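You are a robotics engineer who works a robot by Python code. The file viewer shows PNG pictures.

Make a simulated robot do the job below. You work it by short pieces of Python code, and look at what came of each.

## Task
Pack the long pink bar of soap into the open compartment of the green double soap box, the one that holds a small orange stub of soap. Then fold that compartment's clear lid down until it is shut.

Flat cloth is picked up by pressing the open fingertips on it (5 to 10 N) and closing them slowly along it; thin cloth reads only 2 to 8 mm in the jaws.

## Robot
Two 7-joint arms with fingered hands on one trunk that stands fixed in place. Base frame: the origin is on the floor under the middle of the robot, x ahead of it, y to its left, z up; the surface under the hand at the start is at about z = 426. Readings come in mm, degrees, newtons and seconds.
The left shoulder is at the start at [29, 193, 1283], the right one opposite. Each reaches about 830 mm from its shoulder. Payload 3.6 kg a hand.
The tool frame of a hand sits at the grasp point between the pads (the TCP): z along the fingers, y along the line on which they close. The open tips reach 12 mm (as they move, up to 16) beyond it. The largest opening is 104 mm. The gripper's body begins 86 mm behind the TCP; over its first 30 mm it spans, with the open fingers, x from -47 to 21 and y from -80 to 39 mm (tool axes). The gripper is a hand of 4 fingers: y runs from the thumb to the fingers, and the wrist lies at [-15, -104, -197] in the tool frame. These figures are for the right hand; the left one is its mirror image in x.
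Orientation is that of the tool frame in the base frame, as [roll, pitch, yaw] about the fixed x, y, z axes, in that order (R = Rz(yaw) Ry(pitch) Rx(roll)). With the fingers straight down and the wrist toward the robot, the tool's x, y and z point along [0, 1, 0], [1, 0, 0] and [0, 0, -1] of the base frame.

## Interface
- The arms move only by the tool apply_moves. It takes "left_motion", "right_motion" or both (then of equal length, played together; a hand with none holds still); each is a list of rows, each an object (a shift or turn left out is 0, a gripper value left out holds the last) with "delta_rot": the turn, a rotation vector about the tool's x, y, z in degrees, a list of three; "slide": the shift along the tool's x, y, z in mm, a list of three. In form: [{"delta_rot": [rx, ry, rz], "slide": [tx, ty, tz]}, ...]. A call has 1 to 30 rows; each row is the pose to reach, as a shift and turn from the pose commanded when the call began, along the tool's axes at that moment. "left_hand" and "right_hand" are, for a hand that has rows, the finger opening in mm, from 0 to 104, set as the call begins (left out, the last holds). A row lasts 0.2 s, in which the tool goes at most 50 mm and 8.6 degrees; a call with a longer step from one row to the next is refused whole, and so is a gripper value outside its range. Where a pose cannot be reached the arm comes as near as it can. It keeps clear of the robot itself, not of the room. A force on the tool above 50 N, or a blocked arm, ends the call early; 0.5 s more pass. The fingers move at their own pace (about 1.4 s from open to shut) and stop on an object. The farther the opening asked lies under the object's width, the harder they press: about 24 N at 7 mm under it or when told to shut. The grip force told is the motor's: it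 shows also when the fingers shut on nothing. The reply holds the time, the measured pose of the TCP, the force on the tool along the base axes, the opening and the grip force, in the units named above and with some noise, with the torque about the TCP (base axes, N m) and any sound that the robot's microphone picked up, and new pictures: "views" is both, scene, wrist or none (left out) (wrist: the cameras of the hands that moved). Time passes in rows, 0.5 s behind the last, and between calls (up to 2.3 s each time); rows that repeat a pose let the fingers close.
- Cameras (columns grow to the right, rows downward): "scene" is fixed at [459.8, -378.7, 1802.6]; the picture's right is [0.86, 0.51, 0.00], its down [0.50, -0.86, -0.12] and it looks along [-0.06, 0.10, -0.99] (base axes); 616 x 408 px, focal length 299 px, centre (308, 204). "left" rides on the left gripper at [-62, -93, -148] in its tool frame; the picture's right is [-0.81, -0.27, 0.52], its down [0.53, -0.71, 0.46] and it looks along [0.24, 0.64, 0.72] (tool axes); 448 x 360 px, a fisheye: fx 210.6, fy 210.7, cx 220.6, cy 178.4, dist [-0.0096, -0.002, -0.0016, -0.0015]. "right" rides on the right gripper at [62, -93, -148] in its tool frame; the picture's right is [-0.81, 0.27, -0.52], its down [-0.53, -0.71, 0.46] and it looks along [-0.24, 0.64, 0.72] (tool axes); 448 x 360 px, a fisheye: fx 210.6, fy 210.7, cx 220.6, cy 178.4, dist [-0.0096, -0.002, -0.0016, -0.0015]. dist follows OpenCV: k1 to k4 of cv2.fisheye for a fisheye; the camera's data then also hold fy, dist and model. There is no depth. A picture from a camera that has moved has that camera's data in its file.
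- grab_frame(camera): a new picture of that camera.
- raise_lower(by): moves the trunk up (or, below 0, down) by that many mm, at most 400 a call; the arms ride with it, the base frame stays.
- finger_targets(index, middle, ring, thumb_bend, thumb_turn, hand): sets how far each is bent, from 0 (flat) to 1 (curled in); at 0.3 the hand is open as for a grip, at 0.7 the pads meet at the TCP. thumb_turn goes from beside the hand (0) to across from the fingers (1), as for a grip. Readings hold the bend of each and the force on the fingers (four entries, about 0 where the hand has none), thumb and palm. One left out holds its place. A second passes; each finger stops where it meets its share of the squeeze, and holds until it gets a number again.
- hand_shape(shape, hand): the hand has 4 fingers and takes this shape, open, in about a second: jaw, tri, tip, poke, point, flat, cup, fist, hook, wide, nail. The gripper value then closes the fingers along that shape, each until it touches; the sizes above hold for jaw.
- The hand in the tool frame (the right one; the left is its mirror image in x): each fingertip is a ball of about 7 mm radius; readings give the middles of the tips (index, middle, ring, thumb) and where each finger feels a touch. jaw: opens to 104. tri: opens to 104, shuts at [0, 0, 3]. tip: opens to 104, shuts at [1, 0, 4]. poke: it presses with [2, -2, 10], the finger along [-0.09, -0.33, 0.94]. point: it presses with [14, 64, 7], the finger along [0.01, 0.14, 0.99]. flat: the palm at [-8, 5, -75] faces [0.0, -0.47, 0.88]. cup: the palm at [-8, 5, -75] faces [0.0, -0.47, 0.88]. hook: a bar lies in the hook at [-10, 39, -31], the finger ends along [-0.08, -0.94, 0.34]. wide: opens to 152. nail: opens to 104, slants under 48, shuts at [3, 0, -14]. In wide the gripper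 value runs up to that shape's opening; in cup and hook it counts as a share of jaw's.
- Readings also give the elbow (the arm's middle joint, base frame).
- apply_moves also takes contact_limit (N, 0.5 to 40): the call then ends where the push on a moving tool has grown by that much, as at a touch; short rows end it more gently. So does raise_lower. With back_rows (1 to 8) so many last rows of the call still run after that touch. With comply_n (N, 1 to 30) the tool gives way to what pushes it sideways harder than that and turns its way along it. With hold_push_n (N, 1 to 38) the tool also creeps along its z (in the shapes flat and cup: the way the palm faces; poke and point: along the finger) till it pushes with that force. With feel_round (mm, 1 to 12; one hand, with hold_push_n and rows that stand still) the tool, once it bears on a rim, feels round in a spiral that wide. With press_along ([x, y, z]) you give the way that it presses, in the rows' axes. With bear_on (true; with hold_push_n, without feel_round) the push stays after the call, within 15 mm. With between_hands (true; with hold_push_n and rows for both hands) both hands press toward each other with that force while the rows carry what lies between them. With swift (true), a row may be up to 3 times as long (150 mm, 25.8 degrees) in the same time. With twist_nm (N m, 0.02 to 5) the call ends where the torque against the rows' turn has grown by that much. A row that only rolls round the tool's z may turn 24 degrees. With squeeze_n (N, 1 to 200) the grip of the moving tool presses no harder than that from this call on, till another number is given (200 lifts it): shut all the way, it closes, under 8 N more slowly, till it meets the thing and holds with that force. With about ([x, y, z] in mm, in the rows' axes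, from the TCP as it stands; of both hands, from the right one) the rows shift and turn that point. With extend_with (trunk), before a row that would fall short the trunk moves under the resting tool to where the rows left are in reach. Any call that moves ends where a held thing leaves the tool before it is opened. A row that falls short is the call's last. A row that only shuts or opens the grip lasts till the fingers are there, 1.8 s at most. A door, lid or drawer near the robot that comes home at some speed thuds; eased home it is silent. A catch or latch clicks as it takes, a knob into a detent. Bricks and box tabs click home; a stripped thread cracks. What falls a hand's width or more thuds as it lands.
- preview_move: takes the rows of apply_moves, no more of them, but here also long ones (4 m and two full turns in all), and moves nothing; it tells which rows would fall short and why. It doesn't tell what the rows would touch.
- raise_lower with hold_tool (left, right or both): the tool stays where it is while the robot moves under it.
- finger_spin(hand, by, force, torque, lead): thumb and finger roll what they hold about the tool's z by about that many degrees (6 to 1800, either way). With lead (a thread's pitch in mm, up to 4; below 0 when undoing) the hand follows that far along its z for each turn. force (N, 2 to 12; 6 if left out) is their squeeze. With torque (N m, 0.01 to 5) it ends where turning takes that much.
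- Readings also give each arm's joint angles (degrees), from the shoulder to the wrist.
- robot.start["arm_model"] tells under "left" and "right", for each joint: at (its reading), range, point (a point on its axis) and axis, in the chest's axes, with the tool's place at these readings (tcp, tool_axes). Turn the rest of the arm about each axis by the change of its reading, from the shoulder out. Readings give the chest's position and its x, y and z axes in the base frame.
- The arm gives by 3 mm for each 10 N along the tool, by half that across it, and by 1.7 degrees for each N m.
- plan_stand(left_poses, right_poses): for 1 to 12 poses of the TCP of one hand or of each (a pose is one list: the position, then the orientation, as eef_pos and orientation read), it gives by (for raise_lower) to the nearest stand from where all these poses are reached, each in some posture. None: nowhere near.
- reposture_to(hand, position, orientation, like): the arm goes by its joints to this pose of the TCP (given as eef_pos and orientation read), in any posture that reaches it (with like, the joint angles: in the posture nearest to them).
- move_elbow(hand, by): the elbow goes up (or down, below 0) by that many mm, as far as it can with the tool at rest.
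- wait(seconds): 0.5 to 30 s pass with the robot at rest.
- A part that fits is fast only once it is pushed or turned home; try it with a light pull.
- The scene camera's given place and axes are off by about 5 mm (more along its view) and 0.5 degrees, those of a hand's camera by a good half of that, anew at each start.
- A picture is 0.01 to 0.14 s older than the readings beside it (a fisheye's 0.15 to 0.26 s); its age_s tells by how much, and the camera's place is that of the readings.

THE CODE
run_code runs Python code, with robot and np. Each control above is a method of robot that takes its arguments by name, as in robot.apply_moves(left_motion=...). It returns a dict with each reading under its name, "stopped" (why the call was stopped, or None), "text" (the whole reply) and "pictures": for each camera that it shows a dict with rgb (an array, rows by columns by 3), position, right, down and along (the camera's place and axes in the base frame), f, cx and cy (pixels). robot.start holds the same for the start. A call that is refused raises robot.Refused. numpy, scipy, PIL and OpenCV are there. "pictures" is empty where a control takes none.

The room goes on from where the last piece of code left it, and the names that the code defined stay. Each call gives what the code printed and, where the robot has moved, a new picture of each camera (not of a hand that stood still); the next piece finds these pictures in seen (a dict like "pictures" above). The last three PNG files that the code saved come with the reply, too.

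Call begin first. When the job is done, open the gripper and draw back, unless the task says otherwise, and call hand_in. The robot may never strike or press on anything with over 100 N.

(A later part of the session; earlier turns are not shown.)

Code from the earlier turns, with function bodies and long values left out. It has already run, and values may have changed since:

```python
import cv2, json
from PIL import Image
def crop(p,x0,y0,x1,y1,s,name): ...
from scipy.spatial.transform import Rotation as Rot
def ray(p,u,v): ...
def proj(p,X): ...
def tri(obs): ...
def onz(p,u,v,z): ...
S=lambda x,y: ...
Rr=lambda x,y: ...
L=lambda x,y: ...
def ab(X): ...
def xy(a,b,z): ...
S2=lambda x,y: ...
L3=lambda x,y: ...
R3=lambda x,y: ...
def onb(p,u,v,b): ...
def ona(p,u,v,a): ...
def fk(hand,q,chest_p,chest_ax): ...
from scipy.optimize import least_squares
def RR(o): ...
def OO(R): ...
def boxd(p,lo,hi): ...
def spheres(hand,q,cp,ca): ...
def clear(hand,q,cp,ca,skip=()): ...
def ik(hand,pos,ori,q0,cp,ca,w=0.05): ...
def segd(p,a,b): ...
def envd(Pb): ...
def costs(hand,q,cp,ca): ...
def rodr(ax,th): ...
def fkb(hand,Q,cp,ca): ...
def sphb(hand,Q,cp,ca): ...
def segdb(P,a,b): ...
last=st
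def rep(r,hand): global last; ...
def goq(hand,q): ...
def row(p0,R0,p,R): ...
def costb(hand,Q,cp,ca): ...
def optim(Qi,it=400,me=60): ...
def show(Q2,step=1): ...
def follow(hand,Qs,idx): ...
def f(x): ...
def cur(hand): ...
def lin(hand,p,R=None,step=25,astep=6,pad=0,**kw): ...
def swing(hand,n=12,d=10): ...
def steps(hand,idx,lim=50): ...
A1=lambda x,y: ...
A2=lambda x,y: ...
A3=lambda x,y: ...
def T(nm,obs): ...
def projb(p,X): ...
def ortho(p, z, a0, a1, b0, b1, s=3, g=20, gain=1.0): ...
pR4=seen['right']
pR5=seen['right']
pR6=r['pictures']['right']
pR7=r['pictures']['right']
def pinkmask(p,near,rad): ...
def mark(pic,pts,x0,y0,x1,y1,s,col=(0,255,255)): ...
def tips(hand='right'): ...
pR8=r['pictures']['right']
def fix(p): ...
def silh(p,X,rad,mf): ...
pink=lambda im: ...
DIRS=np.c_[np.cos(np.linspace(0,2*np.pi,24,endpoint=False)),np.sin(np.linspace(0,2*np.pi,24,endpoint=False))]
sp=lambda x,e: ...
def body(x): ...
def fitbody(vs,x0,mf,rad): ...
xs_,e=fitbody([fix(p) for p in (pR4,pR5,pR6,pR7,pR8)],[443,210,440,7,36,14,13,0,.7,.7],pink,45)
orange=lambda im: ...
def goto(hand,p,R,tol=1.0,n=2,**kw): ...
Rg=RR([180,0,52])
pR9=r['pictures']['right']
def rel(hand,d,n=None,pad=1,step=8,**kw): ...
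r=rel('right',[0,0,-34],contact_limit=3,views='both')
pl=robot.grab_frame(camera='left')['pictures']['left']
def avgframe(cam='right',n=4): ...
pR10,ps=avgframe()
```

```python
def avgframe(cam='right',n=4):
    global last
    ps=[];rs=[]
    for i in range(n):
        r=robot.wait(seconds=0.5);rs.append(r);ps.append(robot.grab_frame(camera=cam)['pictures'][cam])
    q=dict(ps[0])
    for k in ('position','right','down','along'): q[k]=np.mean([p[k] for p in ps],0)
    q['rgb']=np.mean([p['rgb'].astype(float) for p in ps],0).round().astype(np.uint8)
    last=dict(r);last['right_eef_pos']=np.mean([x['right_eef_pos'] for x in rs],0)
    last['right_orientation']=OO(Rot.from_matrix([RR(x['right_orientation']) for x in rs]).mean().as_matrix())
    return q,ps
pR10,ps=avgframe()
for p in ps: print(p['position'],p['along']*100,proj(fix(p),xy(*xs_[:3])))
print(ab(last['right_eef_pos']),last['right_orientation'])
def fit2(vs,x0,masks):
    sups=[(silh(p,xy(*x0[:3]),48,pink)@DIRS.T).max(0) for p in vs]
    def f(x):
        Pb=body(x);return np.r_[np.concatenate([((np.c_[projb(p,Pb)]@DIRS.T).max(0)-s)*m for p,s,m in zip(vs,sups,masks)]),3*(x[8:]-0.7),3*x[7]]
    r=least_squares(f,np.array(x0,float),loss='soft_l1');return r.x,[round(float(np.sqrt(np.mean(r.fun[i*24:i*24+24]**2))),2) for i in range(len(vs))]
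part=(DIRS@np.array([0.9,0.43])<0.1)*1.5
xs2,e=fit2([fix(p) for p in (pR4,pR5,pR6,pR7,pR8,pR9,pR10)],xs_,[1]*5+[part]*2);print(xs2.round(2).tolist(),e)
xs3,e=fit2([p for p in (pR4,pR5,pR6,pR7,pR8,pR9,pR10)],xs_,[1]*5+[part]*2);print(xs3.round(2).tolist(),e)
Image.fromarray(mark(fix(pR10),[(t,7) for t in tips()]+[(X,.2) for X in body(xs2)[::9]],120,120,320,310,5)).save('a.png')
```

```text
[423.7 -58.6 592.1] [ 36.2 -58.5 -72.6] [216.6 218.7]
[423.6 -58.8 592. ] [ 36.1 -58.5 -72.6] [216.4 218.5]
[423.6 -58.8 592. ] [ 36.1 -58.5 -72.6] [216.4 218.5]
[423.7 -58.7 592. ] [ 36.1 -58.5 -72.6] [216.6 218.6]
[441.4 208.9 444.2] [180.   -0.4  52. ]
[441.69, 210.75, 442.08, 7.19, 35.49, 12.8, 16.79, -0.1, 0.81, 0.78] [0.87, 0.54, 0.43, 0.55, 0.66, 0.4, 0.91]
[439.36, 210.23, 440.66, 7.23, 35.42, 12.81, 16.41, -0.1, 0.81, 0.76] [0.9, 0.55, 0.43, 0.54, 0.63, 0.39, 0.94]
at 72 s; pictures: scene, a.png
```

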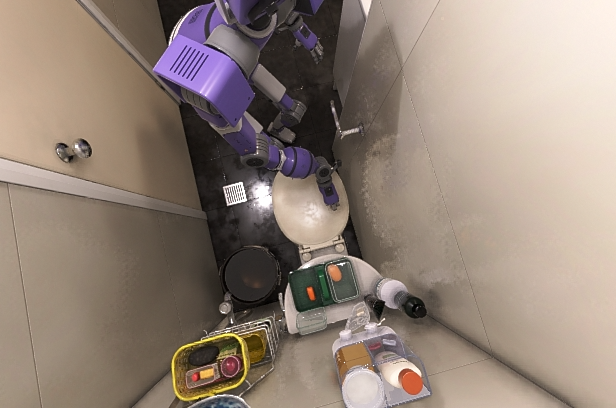

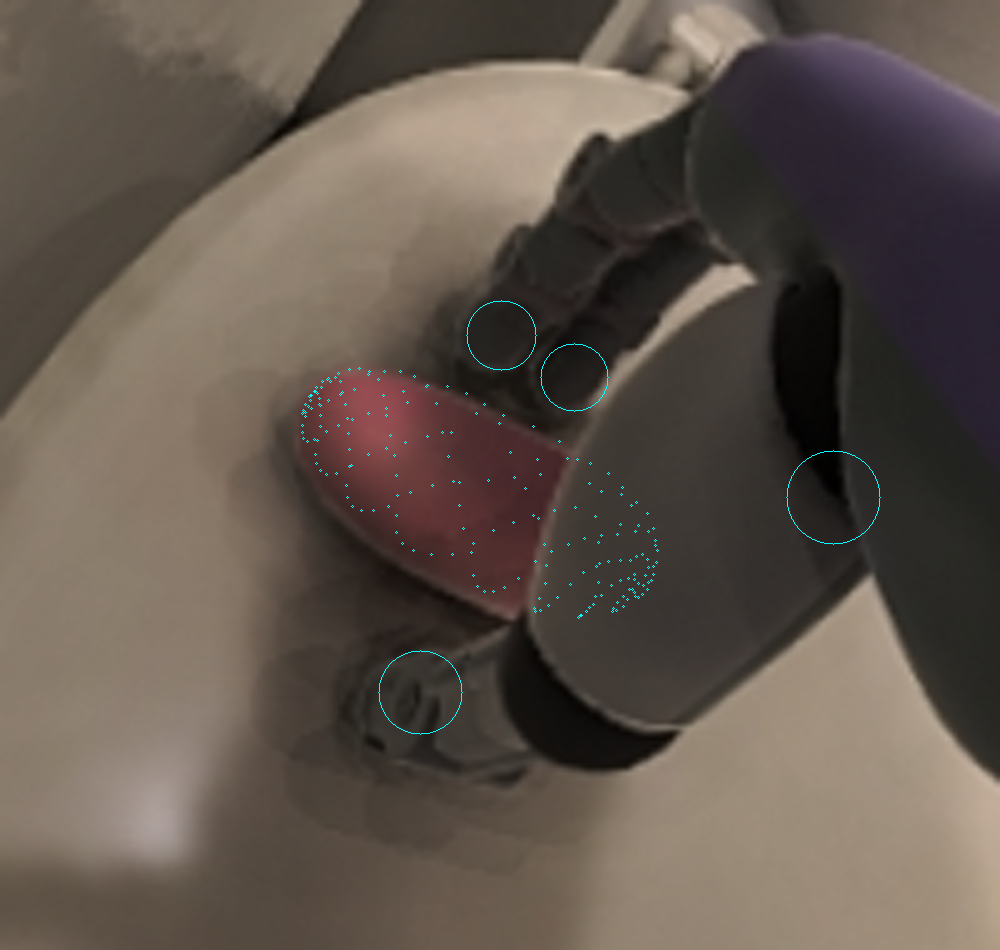

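```python
Z={'slide':[0,0,0],'delta_rot':[0,0,0]}
r=robot.apply_moves(right_motion=[Z]*3,right_hand=36,squeeze_n=9);rep(r,'right')
r=robot.apply_moves(right_motion=[Z]*8,right_hand=0,squeeze_n=9,views='wrist');rep(r,'right')
print('\n'.join(l for l in r['text'].split('\n') if not l.startswith('left')))
pG=r['pictures']['right']
Image.fromarray(mark(fix(pG),[(t,7) for t in tips()]+[(X,.2) for X in body(xs2)[::9]],120,120,320,310,5)).save('a.png')
```

```text
stop None | t 73.5 pos [ 459.8 -164.3  444.3] ab [441.3 209.  444.3] ori [180.   -0.4  52. ] F [-0.3 -0.3 -0.7] open 34.9 grip 0.1
    q [ 42.    7.  -36.1  53.6 -31.1 -50.9  92.7] elb [262.9 -41.3 814.5] clear (5, 'fing', 'bowl') chest [  62.2    0.9 1128.3] 31.6
stop None | t 75.7 pos [ 459.8 -164.3  444.3] ab [441.3 209.  444.3] ori [180.   -0.4  52. ] F [-0.2 -1.   0.3] open 17.9 grip 9.1
    q [ 42.    7.  -36.1  53.6 -31.1 -50.9  92.7] elb [262.9 -41.3 814.5] clear (5, 'fing', 'bowl') chest [  62.2    0.9 1128.3] 31.6
clock: 75.7
right_eef_pos: [459.8, -164.3, 444.3]
right_orientation: [180.0, -0.4, 52.0]
right_contact_force: [-0.2, -1.0, 0.3]
right_mean force: [0.23, -0.2, 0.05]
right_wrist_torque: [-0.02, 0.04, -0.01]
right_opening: 17.9
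right_gripper_force: 9.1
right_shape: tri
right_bend: [0.62, 0.62, 1.0, 0.63, 1.0]
right_finger forces: [4.8, 3.6, 0.0, 0.0, 8.3, 0.1]
right_fingertips: [[8.5, 16.0, 3.9], [-8.4, 18.4, 4.6], [-24.9, -5.5, -65.3], [0.1, -17.8, 4.3]]
right_touch: [[8.6, 11.3, 3.9], [-8.9, 12.4, 4.4], -, [0.5, -12.7, 3.4]]
right_joint angles: [42.0, 7.0, -36.1, 53.6, -31.1, -50.9, 92.7]
right_elbow: [156.7, -215.1, 814.5]
right joints allow a turn about the tool's z of: [40.0, -110.0]
trunk travel left (down, up): [-350.0, 186.0]
chest position: [62.2, 0.9, 1128.3]
chest axes: [[0.8518, 0.0, -0.5239], [0.0, 1.0, 0.0], [0.5239, 0.0, 0.8518]]
at 76 s; pictures: scene, right, a.png
```

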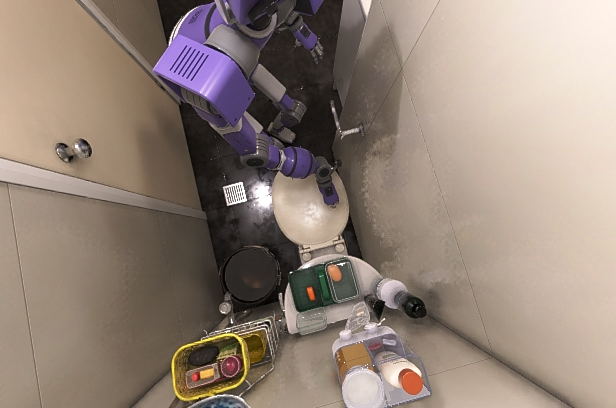

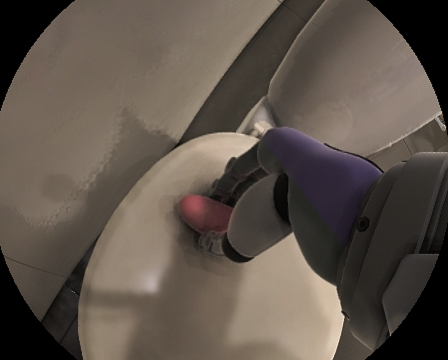

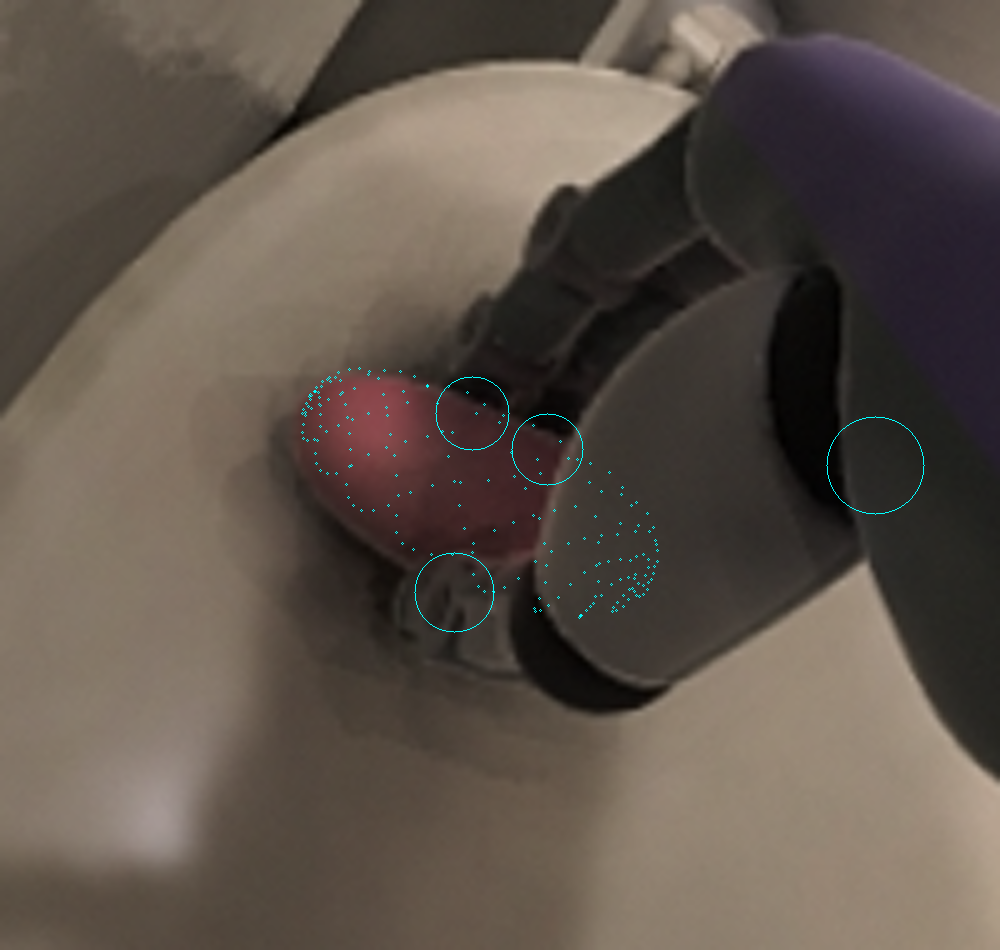

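```python
pg,Rg_=cur('right');SOAP_T=(body(xs2)-pg)@Rg_
def held():
    print('   ',last['right_finger forces'],last.get('right_touch'),last['right_fingertips'])
r=rel('right',[0,0,30],step=5,pad=4,views='wrist');held()
p,R=cur('right')
Image.fromarray(mark(fix(r['pictures']['right']),[(t,5) for t in tips()]+[(p+R@X,.2) for X in SOAP_T[::9]],120,120,320,310,5)).save('a.png')
```

```text
stop None | t 77.7 pos [ 460.  -165.2  475.9] ab [442.1 208.5 475.9] ori [180.   -0.4  52. ] F [-0.6  0.4  0.4] open 19.2 grip 9.5
    q [ 39.6  10.5 -36.6  65.2 -26.8 -57.7  88.2] elb [266.9 -63.3 816.7] clear (35, 'fing', 'bowl') chest [  62.3    0.9 1128.3] 31.6
    [5.3, 3.3, 0.1, 0.1, 8.6, 0.0] [[8.9, 12.7, 3.7], [-8.8, 11.9, 4.2], None, [1.1, -13.1, 2.7]] [[9.0, 16.4, 4.4], [-8.7, 17.5, 4.9], [-25.9, -4.8, -64.9], [0.7, -17.7, 3.3]]
at 78 s; pictures: scene, right, a.png
```

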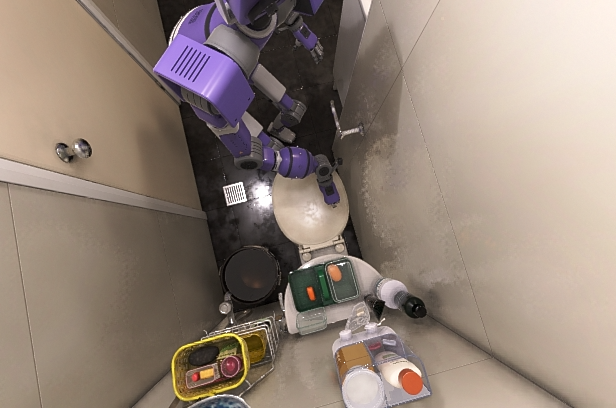

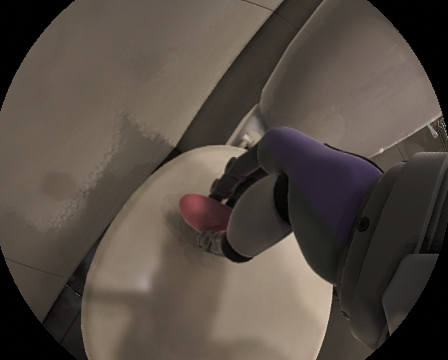

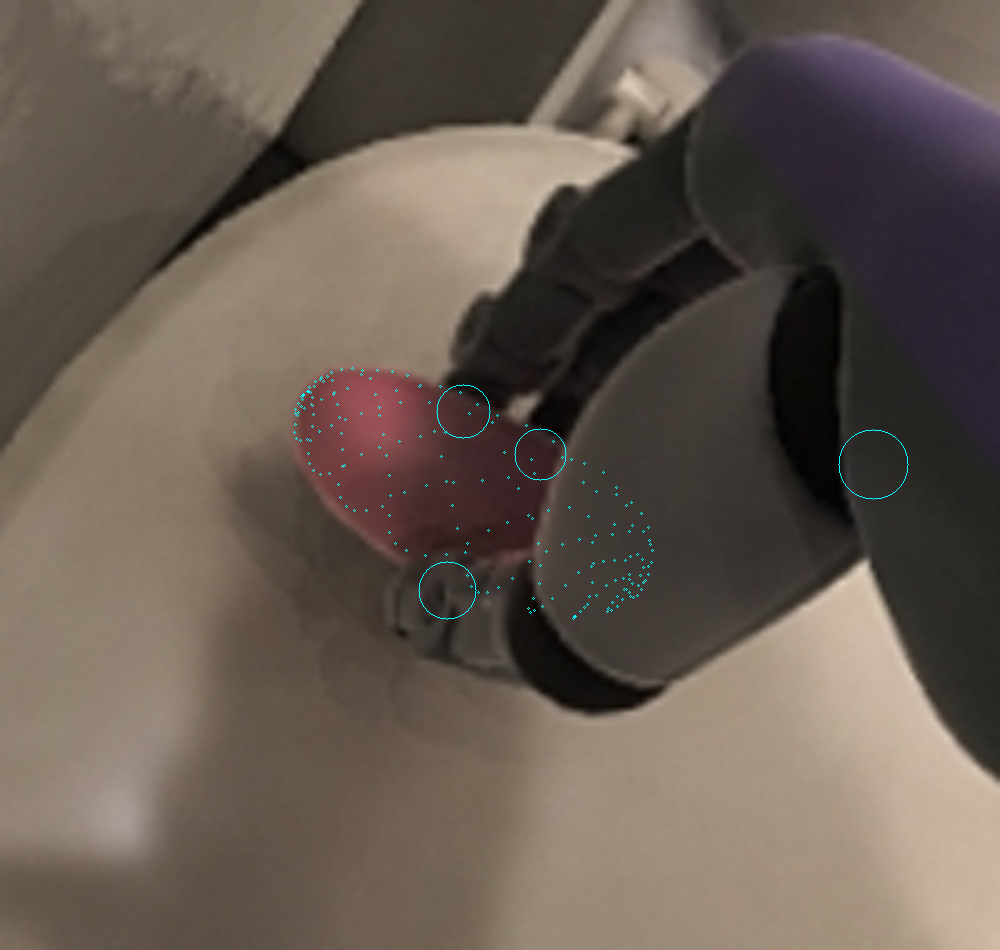

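```python
r=lin('right',xy(480,110,520),RR([180,0,45]),step=12,astep=3);held()
r=lin('right',xy(500,90,680),RR([180,0,45]),step=15,astep=3);held()
for d in (50,50):
    r=robot.raise_lower(by=d);rep(r,'right');rep(r,'left');held()
r=lin('right',xy(560,60,880),RR([180,0,45]),step=12,astep=3,pad=3,views='wrist');held()
lin('right',xy(725,10,803),RR([180,0,35]),preview=True)
```

```text
stop None | t 80.1 pos [ 415.  -260.8  520.6] ab [477.9 109.  520.6] ori [-180.     0.1   44.7] F [-0.2 -0.2 -1.7] open 19.1 grip 9.2
    q [ 28.   24.2 -28.8  88.1 -18.5 -65.9  85.3] elb [ 277.4 -156.3  828.1] clear (80, 'fing', 'bowl') chest [  62.5   -0.7 1127.8] 31.6
    [4.6, 4.0, 0.0, 0.0, 8.6, 0.0] [[9.6, 10.8, 4.0], [-8.1, 10.8, 3.4], None, [-0.9, -12.2, 2.6]] [[8.8, 15.6, 4.8], [-8.7, 17.5, 4.9], [-25.9, -4.8, -64.9], [0.2, -18.2, 3.6]]
stop None | t 82.7 pos [ 418.4 -288.5  679.8] ab [499.9  91.9 679.8] ori [-179.9    0.    45.4] F [-0.2 -0.1 -0.3] open 19.0 grip 9.4
    q [ 26.3  35.8 -19.4 119.7  -4.2 -89.3  74. ] elb [ 316.9 -200.7  853.9] clear (77, 'fing', 'tank') chest [  62.6   -0.7 1127.9] 31.6
    [4.7, 3.9, 0.1, 0.1, 8.7, 0.0] [[8.5, 11.3, 4.1], [-8.2, 12.3, 4.1], None, [-0.9, -12.5, 3.3]] [[8.8, 15.6, 4.8], [-8.7, 17.5, 4.9], [-25.9, -4.8, -64.9], [0.2, -18.2, 3.6]]
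stop None | t 83.9 pos [ 419.6 -290.3  728.8] ab [502.   91.4 728.8] ori [179.8   0.1  45.4] F [ 0.4  0.6 -0.9] open 19.1 grip 9.1
    q [ 19.7  12.6  -1.9 118.1 -16.1 -84.5  49.1] elb [ 223.7 -146.9  860.8] clear (79, 'fing', 'tank') chest [  53.2    1.5 1175.9] 28.3
stop None | t 83.9 pos [ 49.4 319.  602.4] ab [-190.6  260.5  602.4] ori [-179.7    0.    89.9] F [-0.1  0.2  0.1] open 103.6 grip 0.0
    q [-44.4  23.5   7.2 104.9  14.1   2.9  10.4] elb [-361.4   90.4 1053.6] clear (131, 'fing', 'sink') chest [  53.2    1.5 1175.9] 28.3
    [5.1, 3.6, 0.0, 0.0, 8.5, 0.1] [[9.2, 11.0, 4.0], [-9.2, 11.4, 4.3], None, [-0.4, -13.0, 3.2]] [[9.8, 14.8, 4.3], [-8.7, 17.5, 4.9], [-25.9, -4.8, -64.9], [-0.8, -19.0, 3.0]]
stop None | t 85.2 pos [ 418.8 -291.4  776.5] ab [502.2  90.1 776.5] ori [179.8   0.1  45.4] F [ 0.2  0.  -1.1] open 19.1 grip 9.8
    q [ 17.7  -3.7   9.2 115.1 -23.3 -77.7  32.8] elb [164.6 -85.6 907.5] clear (79, 'fing', 'tank') chest [  38.8   -0.6 1229.4] 23.2
stop None | t 85.2 pos [ 49.6 319.9 651.2] ab [-191.1  261.3  651.2] ori [-179.8    0.    90. ] F [-0.1  0.3 -0.6] open 103.6 grip 0.1
    q [-47.3  23.9   6.8 104.7  18.6   1.2   6.2] elb [-370.7   87.  1097.5] clear (133, 'fing', 'sink') chest [  38.8   -0.6 1229.4] 23.2
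    [5.0, 3.6, 0.0, 0.1, 8.7, 0.0] [[9.5, 11.6, 3.6], [-9.4, 11.8, 3.2], None, [0.1, -13.0, 2.8]] [[9.8, 14.8, 4.3], [-8.7, 17.5, 4.9], [-25.9, -4.8, -64.9], [-0.8, -19.0, 3.0]]
stop None | t 88.2 pos [ 437.4 -351.8  883.3] ab [558.   60.5 883.3] ori [-179.9   -0.1   44.8] F [-0.2 -0.5  0.4] open 19.1 grip 8.9
    q [ 27.7  15.2  10.1 122.2  -7.3 -99.2  34.2] elb [ 276.8 -120.   928. ] clear (94, 'fing', 'tank') chest [  39.1   -0.5 1229.5] 23.2
    [5.1, 3.6, 0.0, 0.1, 8.6, 0.1] [[9.0, 11.1, 4.1], [-8.8, 11.7, 4.1], None, [-0.6, -12.9, 2.8]] [[9.8, 14.8, 4.3], [-8.7, 17.5, 4.9], [-25.9, -4.8, -64.9], [-0.8, -19.0, 3.0]]
every row is in reach
at 88 s; pictures: scene, right, left
```

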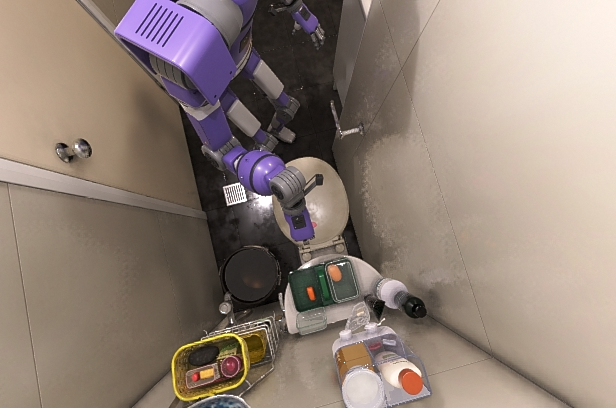

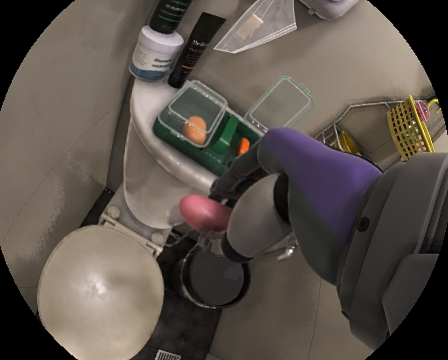

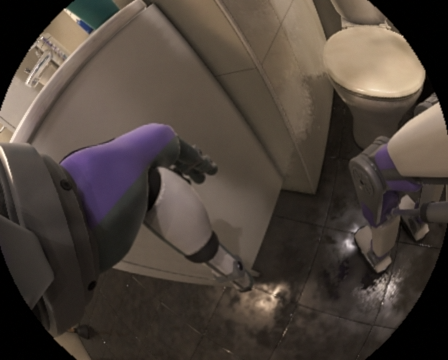

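```python
V=[]
for P_,yaw in [((630,-10,865),45),((700,-20,870),45),((760,-25,870),45),((720,10,860),45)]:
    r=lin('right',xy(*P_),RR([180,0,yaw]),step=10,astep=3,pad=5,views='wrist');V.append(fix(r['pictures']['right']))
held()
def tile(p,X,rad,s=600):
    u,v=proj(p,X);u,v=int(u),int(v);im=np.pad(p['rgb'],((150,150),(150,150),(0,0)))
    im=cv2.resize(im[v+150-rad:v+150+rad,u+150-rad:u+150+rad],(s,s),interpolation=cv2.INTER_CUBIC)
    return (255*(im/255.)**(1/1.6)).astype(np.uint8),(u-rad,v-rad,s/(2*rad))
ts=[tile(p,xy(745,25,805),100) for p in V];print([t[1] for t in ts])
Image.fromarray(np.vstack([np.hstack([ts[0][0],ts[1][0]]),np.hstack([ts[2][0],ts[3][0]])])).save('a.png')
Image.fromarray(np.hstack([ortho(p,809,670,830,-45,75,3,g=10,gain=1.8) for p in V])).save('b.png')
```

```text
stop None | t 91.4 pos [ 439.2 -452.9  863.7] ab [630.8  -9.7 863.7] ori [-179.9   -0.1   44.8] F [-0.8  0.   0.2] open 19.1 grip 9.1
    q [ 26.8  22.2  21.9 110.3   3.7 -88.2  27.3] elb [ 296.3 -153.9  937. ] clear (64, 'fing', 'tank') chest [  39.    -0.5 1229.5] 23.2
stop None | t 94.1 pos [ 481.7 -507.9  869.5] ab [699.8 -18.5 869.5] ori [179.8   0.1  45.5] F [1.2 0.  0. ] open 19.1 grip 9.4
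    q [ 36.1  27.8  21.8  94.6   6.9 -82.4  23. ] elb [ 348.  -144.9  963.3] clear (51, 'fing', 'rack') chest [  39.1   -0.5 1229.5] 23.2
stop None | t 96.8 pos [ 519.5 -556.3  871.9] ab [760.7 -26.  871.9] ori [179.9   0.1  44.9] F [ 0.4  0.4 -0.4] open 19.1 grip 9.3
    q [ 46.6  32.   19.4  77.    7.8 -75.4  19.6] elb [ 388.8 -129.9  994.7] clear (31, 'hand', 'rack') chest [  39.1   -0.5 1229.5] 23.2
stop None | t 99.1 pos [ 516.  -501.4  857.1] ab [719.4  10.3 857.1] ori [-179.7   -0.1   44.9] F [-0.7 -0.3 -0.2] open 19.3 grip 9.0
    q [ 42.2  26.6  17.5  86.3   3.8 -79.2  24.7] elb [ 362.2 -116.7  969.4] clear (57, 'fing', 'tank') chest [  39.1   -0.5 1229.5] 23.2
    [4.7, 4.3, 0.0, 0.1, 9.1, 0.1] [[9.0, 10.9, 3.9], [-8.6, 12.2, 2.8], None, [-0.6, -13.4, 2.9]] [[8.4, 16.0, 3.2], [-9.9, 16.9, 2.2], [-25.9, -4.8, -64.9], [-0.8, -19.0, 3.0]]
[(98, 52, 3.0), (71, 87, 3.0), (42, 126, 3.0), (91, 108, 3.0)]
at 99 s; pictures: scene, right, a.png, b.png
```

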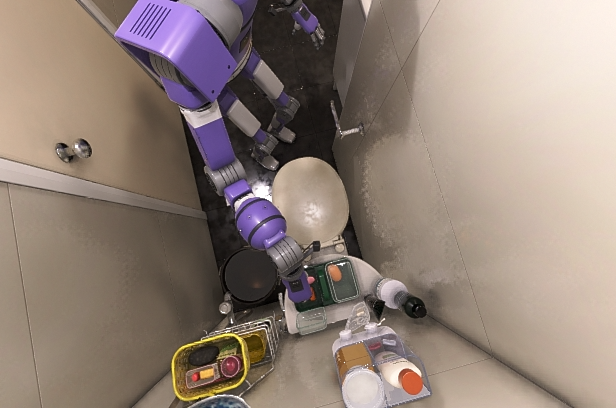

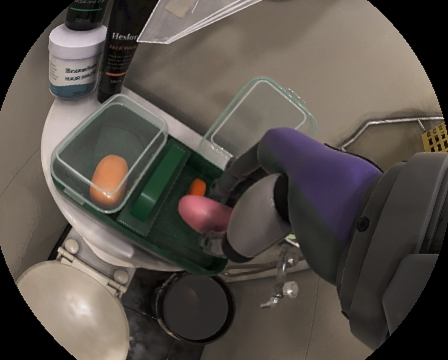

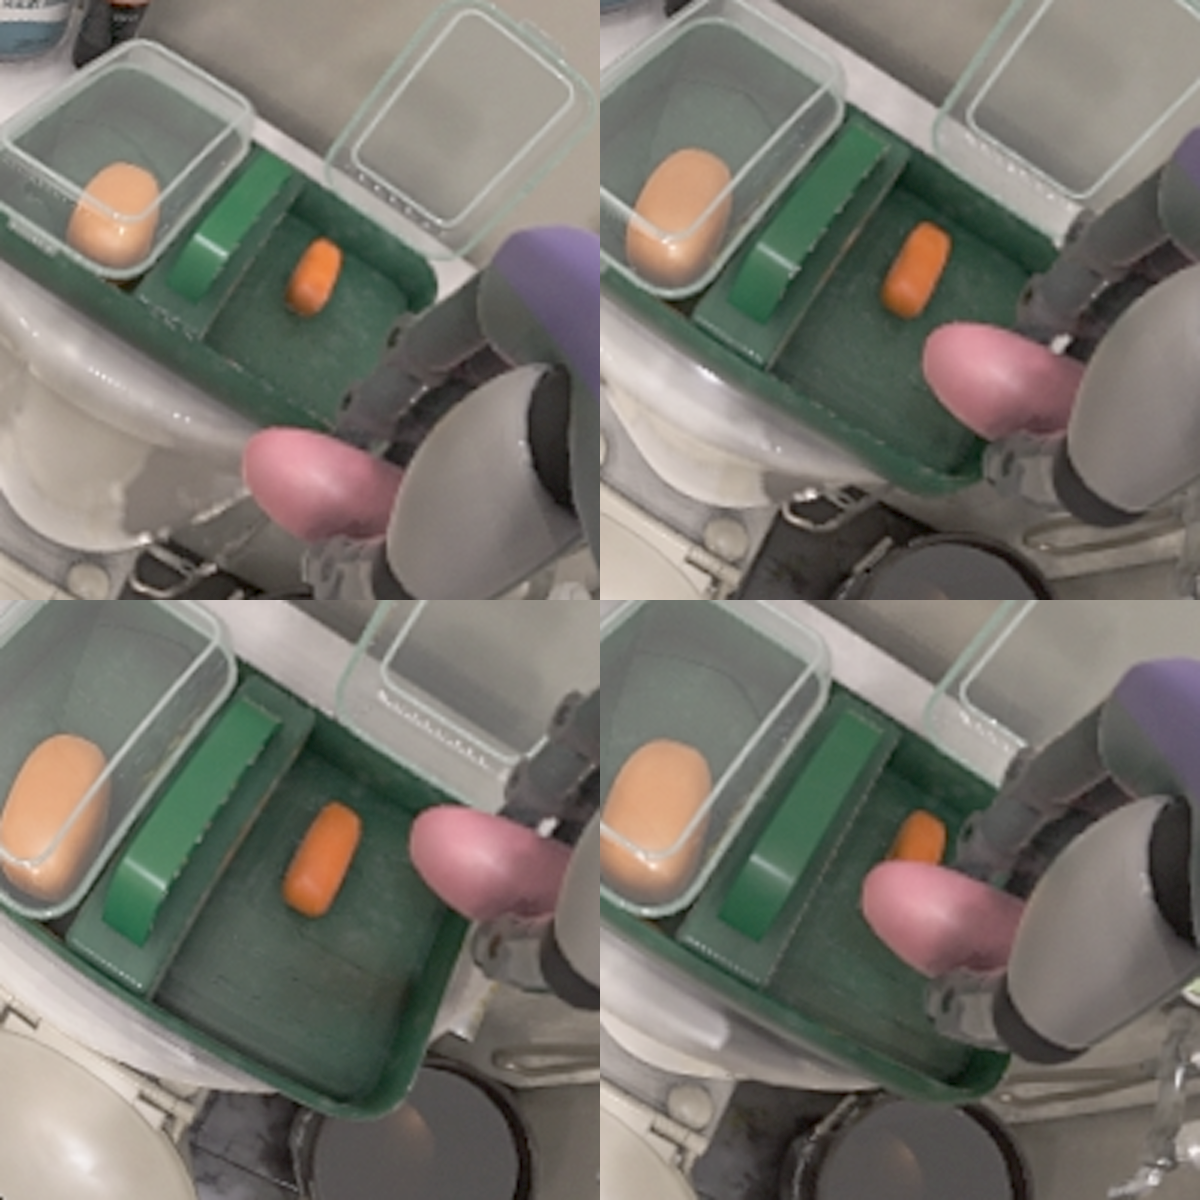

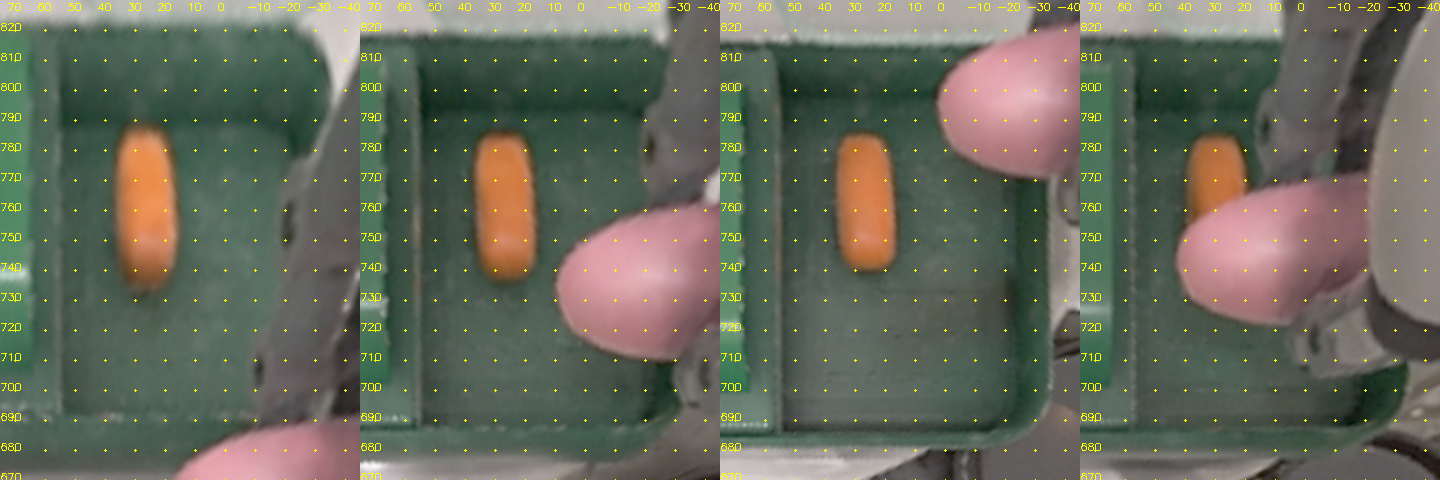

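```python
r=lin('right',xy(720,11,834),RR([180,0,45]),step=5,astep=3,pad=5,views='wrist',contact_limit=3);held()
pP,_=avgframe(n=1);pP=fix(pP);p,R=cur('right');print(ab(p))
rim=[(xy(a_,b_,812),.2) for a_ in (686,812) for b_ in range(-32,56,4)]+[(xy(a_,b_,812),.2) for a_ in range(686,812,4) for b_ in (-32,55)]
im=mark(pP,[(t,5) for t in tips()]+[(p+R@X,.2) for X in SOAP_T[::9]]+rim,110,120,310,310,5)
Image.fromarray((255*(im/255.)**(1/1.5)).astype(np.uint8)).save('a.png')
S_=np.array([ab(p+R@X) for X in SOAP_T]);print(S_.min(0),S_.max(0))
```

```text
stop None | t 101.3 pos [ 519.  -502.8  835.4] ab [722.5  11.5 835.4] ori [179.8   0.   44.9] F [-0.1 -1.1 -1.1] open 19.9 grip 9.3
    q [ 41.6  25.8  17.1  83.2   2.8 -74.9  25.3] elb [ 358.8 -115.1  965.2] clear (36, 'fing', 'tank') chest [  39.1   -0.5 1229.5] 23.2
    [5.1, 3.9, 0.0, 0.0, 8.8, 0.1] [[8.1, 11.1, 3.9], [-9.3, 12.4, 3.3], None, [0.3, -12.3, 2.7]] [[8.1, 15.5, 3.3], [-9.9, 16.9, 2.2], [-25.9, -4.8, -64.9], [1.2, -18.0, 2.7]]
[722.5  11.5 835.5]
[710.2 -22.3 816.3] [736.1  48.7 850.3]
at 102 s; pictures: scene, right, a.png
```

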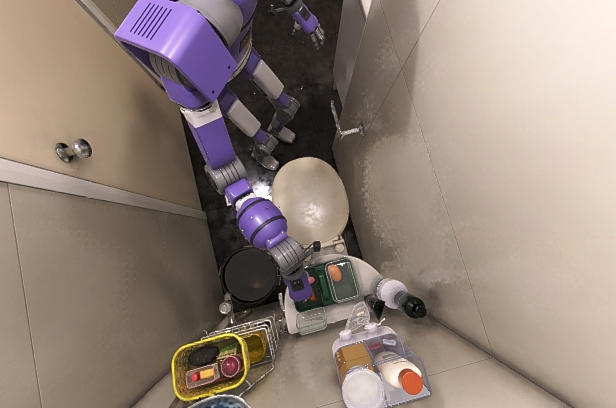

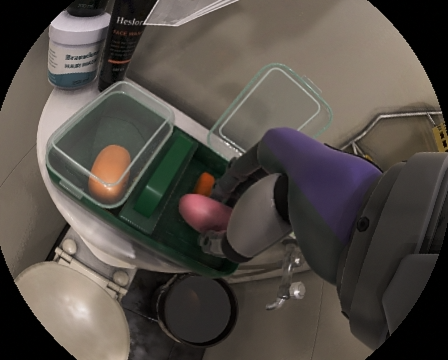

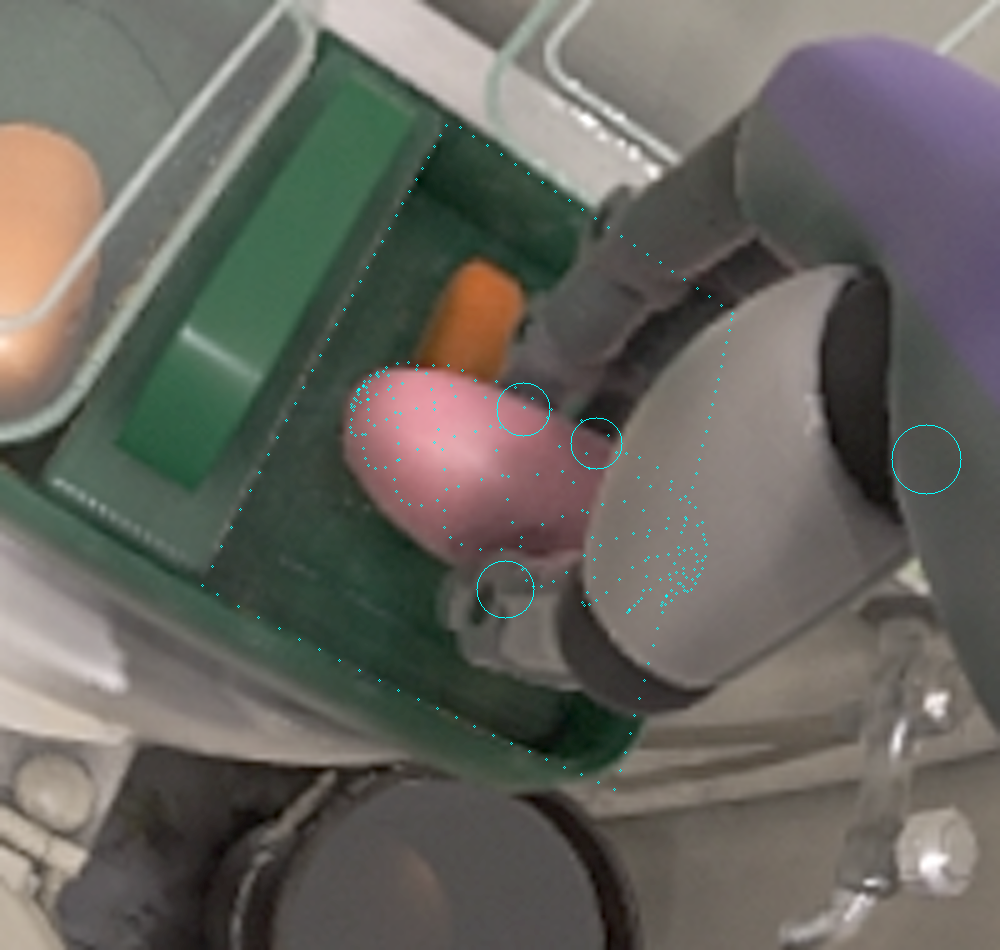

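```python
r=rel('right',xy(-0.7,0,-14),step=3,pad=2,contact_limit=2.5);held()
if not r['stopped']:
    r=rel('right',[0,0,-20],step=1,pad=2,contact_limit=2.0,views='wrist');held()
pP,_=avgframe(n=2);pP=fix(pP);p,R=cur('right');print(ab(p),last['right_mean force'] if 'right_mean force' in last else last['right_contact_force'])
im=mark(pP,[(t,5) for t in tips()]+[(p+R@X,.2) for X in SOAP_T[::9]]+rim,110,120,310,310,5)
Image.fromarray((255*(im/255.)**(1/1.5)).astype(np.uint8)).save('a.png')
```

```text
stop None | t 103.4 pos [ 517.4 -502.4  822.2] ab [721.1  10.6 822.2] ori [179.8   0.   44.9] F [0.1 0.3 0.1] open 19.9 grip 9.4
    q [ 40.8  25.3  17.   81.9   2.5 -72.8  25.6] elb [ 354.5 -119.4  965.6] clear (23, 'fing', 'tank') chest [  39.    -0.5 1229.5] 23.2
    [4.8, 4.1, 0.0, 0.1, 8.9, 0.0] [[8.8, 10.1, 3.7], [-9.4, 12.3, 3.7], None, [-1.1, -13.5, 3.4]] [[8.1, 15.5, 3.3], [-8.0, 17.5, 3.2], [-25.9, -4.8, -64.9], [-0.1, -18.3, 3.3]]
stop stopped in row 19 (right hand): the force on the tool changed by as much as was asked; the commanded pose now lies on the row's line, as far along as the tool got | t 107.8 pos [ 516.7 -501.8  805.4] ab [720.2  10.5 805.4] ori [179.9   0.   44.9] F [ 0.4  0.1 -0.2] open 20.5 grip 9.6
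    q [ 40.4  24.8  16.8  79.4   2.  -69.9  25.9] elb [ 350.9 -114.6  963.3] clear (6, 'fing', 'tank') chest [  39.    -0.5 1229.5] 23.2
    [4.6, 4.4, 0.0, 0.0, 9.6, 0.0] [[9.0, 12.1, 3.9], [-8.7, 12.7, 3.5], None, [-0.1, -11.9, 3.1]] [[8.7, 16.1, 3.8], [-8.0, 17.5, 3.2], [-25.9, -4.8, -64.9], [-0.1, -18.3, 3.3]]
[720.2  10.6 805.4] [0.07, -0.17, 0.12]
at 109 s; pictures: scene, right, a.png
```

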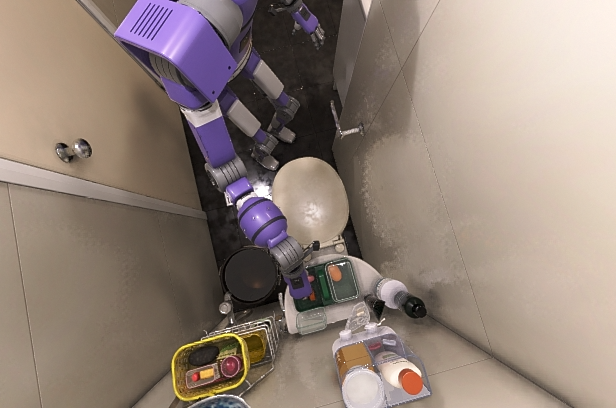

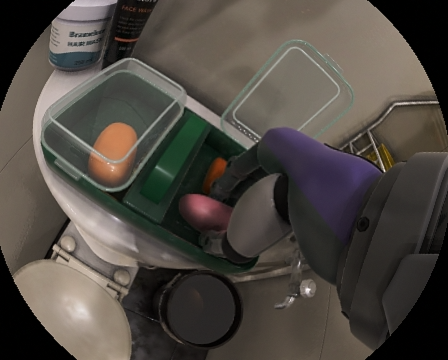

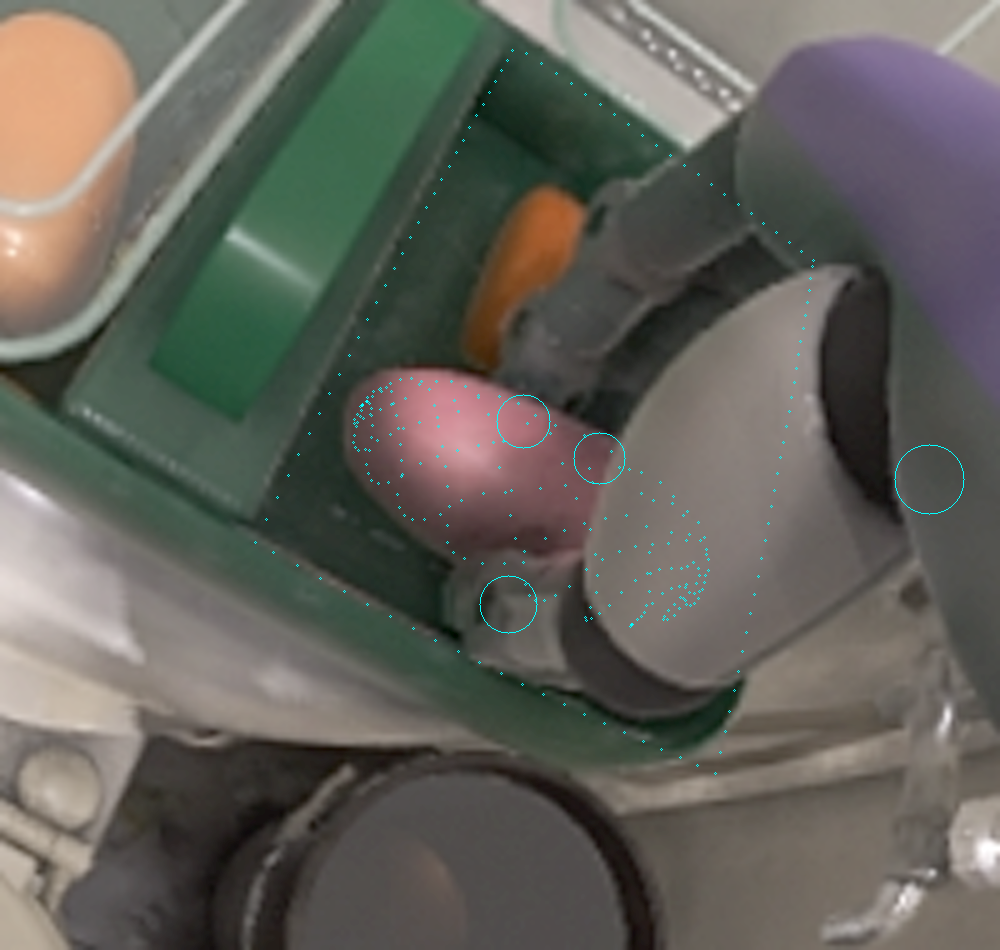

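```python
r=robot.apply_moves(right_motion=[Z]*5,right_hand=31,views='wrist');rep(r,'right');held()
im=mark(fix(r['pictures']['right']),[],110,120,310,310,4)
Image.fromarray((255*(im/255.)**(1/1.5)).astype(np.uint8)).save('a.png')
if max(r['right_finger forces'])<0.6:
    r=rel('right',[0,0,30],step=3,pad=0);held()
    r=rel('right',[0,0,35],step=7,pad=4,views='wrist');held()
    im=mark(fix(r['pictures']['right']),[],110,120,310,310,4)
    Image.fromarray((255*(im/255.)**(1/1.5)).astype(np.uint8)).save('b.png')
```

```text
stop None | t 110.8 pos [ 516.9 -501.8  805.7] ab [720.3  10.7 805.7] ori [-180.     0.1   44.8] F [ 0.1 -0.5  0.7] open 31.3 grip 0.0
    q [ 40.4  24.8  16.9  79.4   2.  -69.9  25.9] elb [ 350.9 -114.6  963.3] clear (6, 'fing', 'tank') chest [  39.    -0.5 1229.5] 23.2
    [0.1, 0.0, 0.0, 0.0, 1.2, 0.0] [None, None, None, [0.9, -37.6, -10.1]] [[9.2, 22.1, 4.0], [-7.7, 21.0, 3.5], [-25.9, -4.8, -64.9], [0.8, -24.0, 3.1]]
at 111 s; pictures: scene, right, a.png
```

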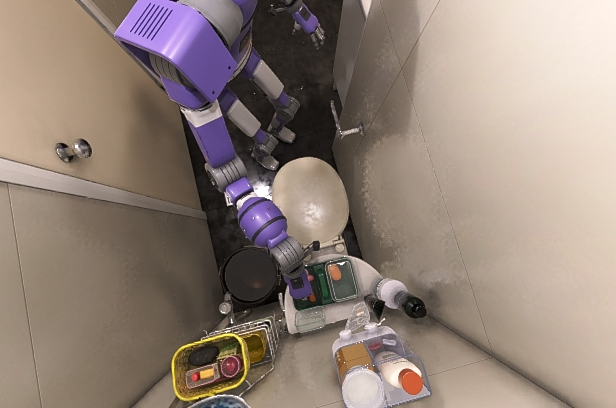

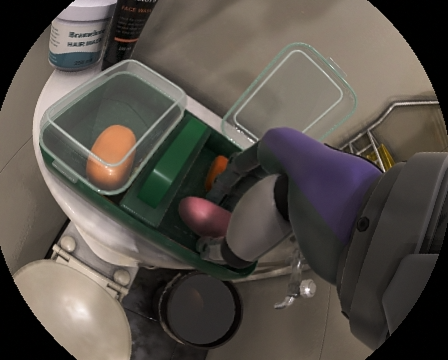

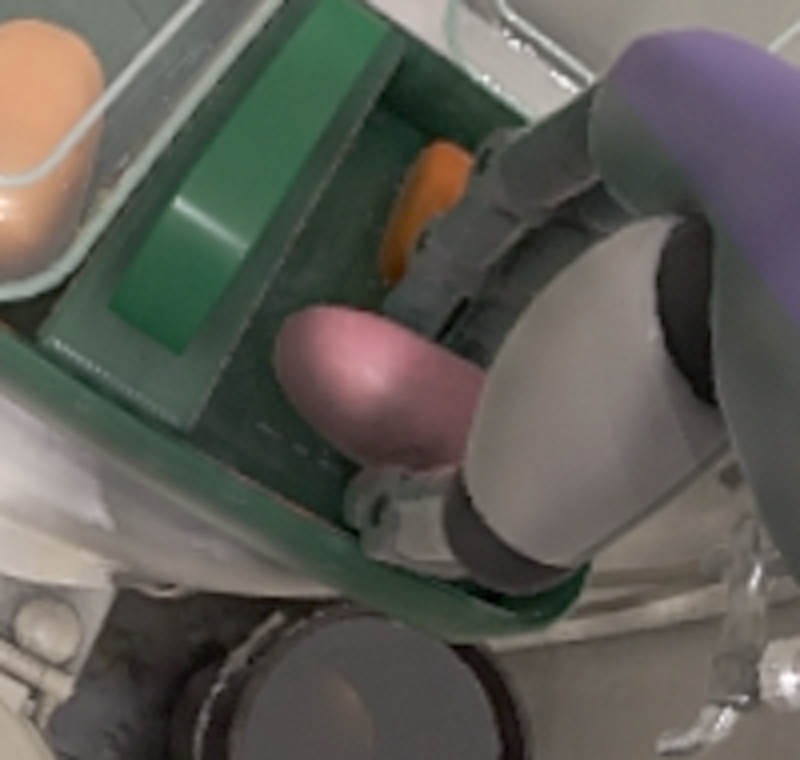

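```python
r=rel('right',xy(1.2,0,4),step=1.5,pad=0);held()
r=rel('right',[0,0,26],step=3,pad=0);held()
r=rel('right',[0,0,35],step=7,pad=2);held()
V2=[]
for P_,yaw in [((750,-35,875),45),((680,-35,875),45)]:
    r=lin('right',xy(*P_),RR([180,0,yaw]),step=10,astep=3,pad=5,views='wrist');V2.append(fix(r['pictures']['right']))
ts=[tile(p,xy(745,25,805),100) for p in V2]
Image.fromarray(np.hstack([ts[0][0],ts[1][0]])).save('a.png')
Image.fromarray(np.hstack([ortho(p,812,660,830,-45,195,3,g=10,gain=1.8) for p in (V[2],V2[0])])).save('b.png')
```

```text
stop None | t 111.9 pos [ 516.5 -502.2  808.6] ab [720.3  10.1 808.6] ori [180.    0.2  44.9] F [-0.2 -0.3  1.3] open 31.2 grip 0.1
    q [ 40.5  24.9  16.9  79.8   2.2 -70.4  25.8] elb [ 352.  -118.5  961.4] clear (9, 'fing', 'tank') chest [  39.    -0.5 1229.5] 23.2
    [0.0, 0.0, 0.0, 0.1, 0.0, 0.0] None [[9.2, 22.1, 4.0], [-8.2, 21.7, 4.2], [-25.2, -6.1, -59.9], [-0.2, -23.5, 2.5]]
stop None | t 114.0 pos [ 518.1 -500.4  836.3] ab [720.2  12.5 836.3] ori [180.    0.1  44.9] F [ 0.1 -0.7 -0.4] open 31.7 grip 0.1
    q [ 41.5  25.7  17.2  83.4   2.7 -74.9  25.2] elb [ 358.1 -116.2  964.9] clear (37, 'fing', 'tank') chest [  39.    -0.5 1229.5] 23.2
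    [0.0, 0.0, 0.1, 0.1, 0.0, 0.0] None [[9.2, 22.1, 4.0], [-8.2, 21.7, 4.2], [-24.7, -6.7, -55.5], [-0.2, -23.5, 2.5]]
stop None | t 115.5 pos [ 516.1 -500.4  869. ] ab [718.8  11.1 869. ] ori [180.    0.2  44.9] F [-0.5 -0.2  0. ] open 31.7 grip 0.0
    q [ 42.9  26.9  17.5  87.6   3.5 -80.8  24.5] elb [ 367.  -117.1  973. ] clear (70, 'fing', 'tank') chest [  39.    -0.5 1229.5] 23.2
    [0.0, 0.0, 0.1, 0.0, 0.0, 0.1] None [[9.2, 22.1, 4.0], [-8.2, 21.7, 4.2], [-24.7, -6.7, -55.5], [-0.2, -23.5, 2.5]]
stop None | t 117.8 pos [ 506.5 -556.3  875.5] ab [751.5 -35.2 875.5] ori [180.    0.2  44.9] F [0.  0.1 1.2] open 31.7 grip 0.0
    q [ 44.3  32.1  21.2  80.6   8.6 -77.2  19.2] elb [ 384.8 -132.7  988.2] clear (28, 'hand', 'rack') chest [  39.    -0.5 1229.5] 23.2
stop None | t 120.5 pos [ 456.6 -506.5  876.1] ab [681.  -35.3 876.1] ori [179.7  -0.4  45.2] F [ 0.   0.  -0.1] open 31.7 grip 0.1
    q [ 31.7  27.2  25.1 100.8   8.3 -84.6  22.5] elb [ 331.7 -155.6  955.6] clear (42, 'fing', 'rack') chest [  39.    -0.5 1229.5] 23.2
at 121 s; pictures: scene, right, a.png, b.png
```

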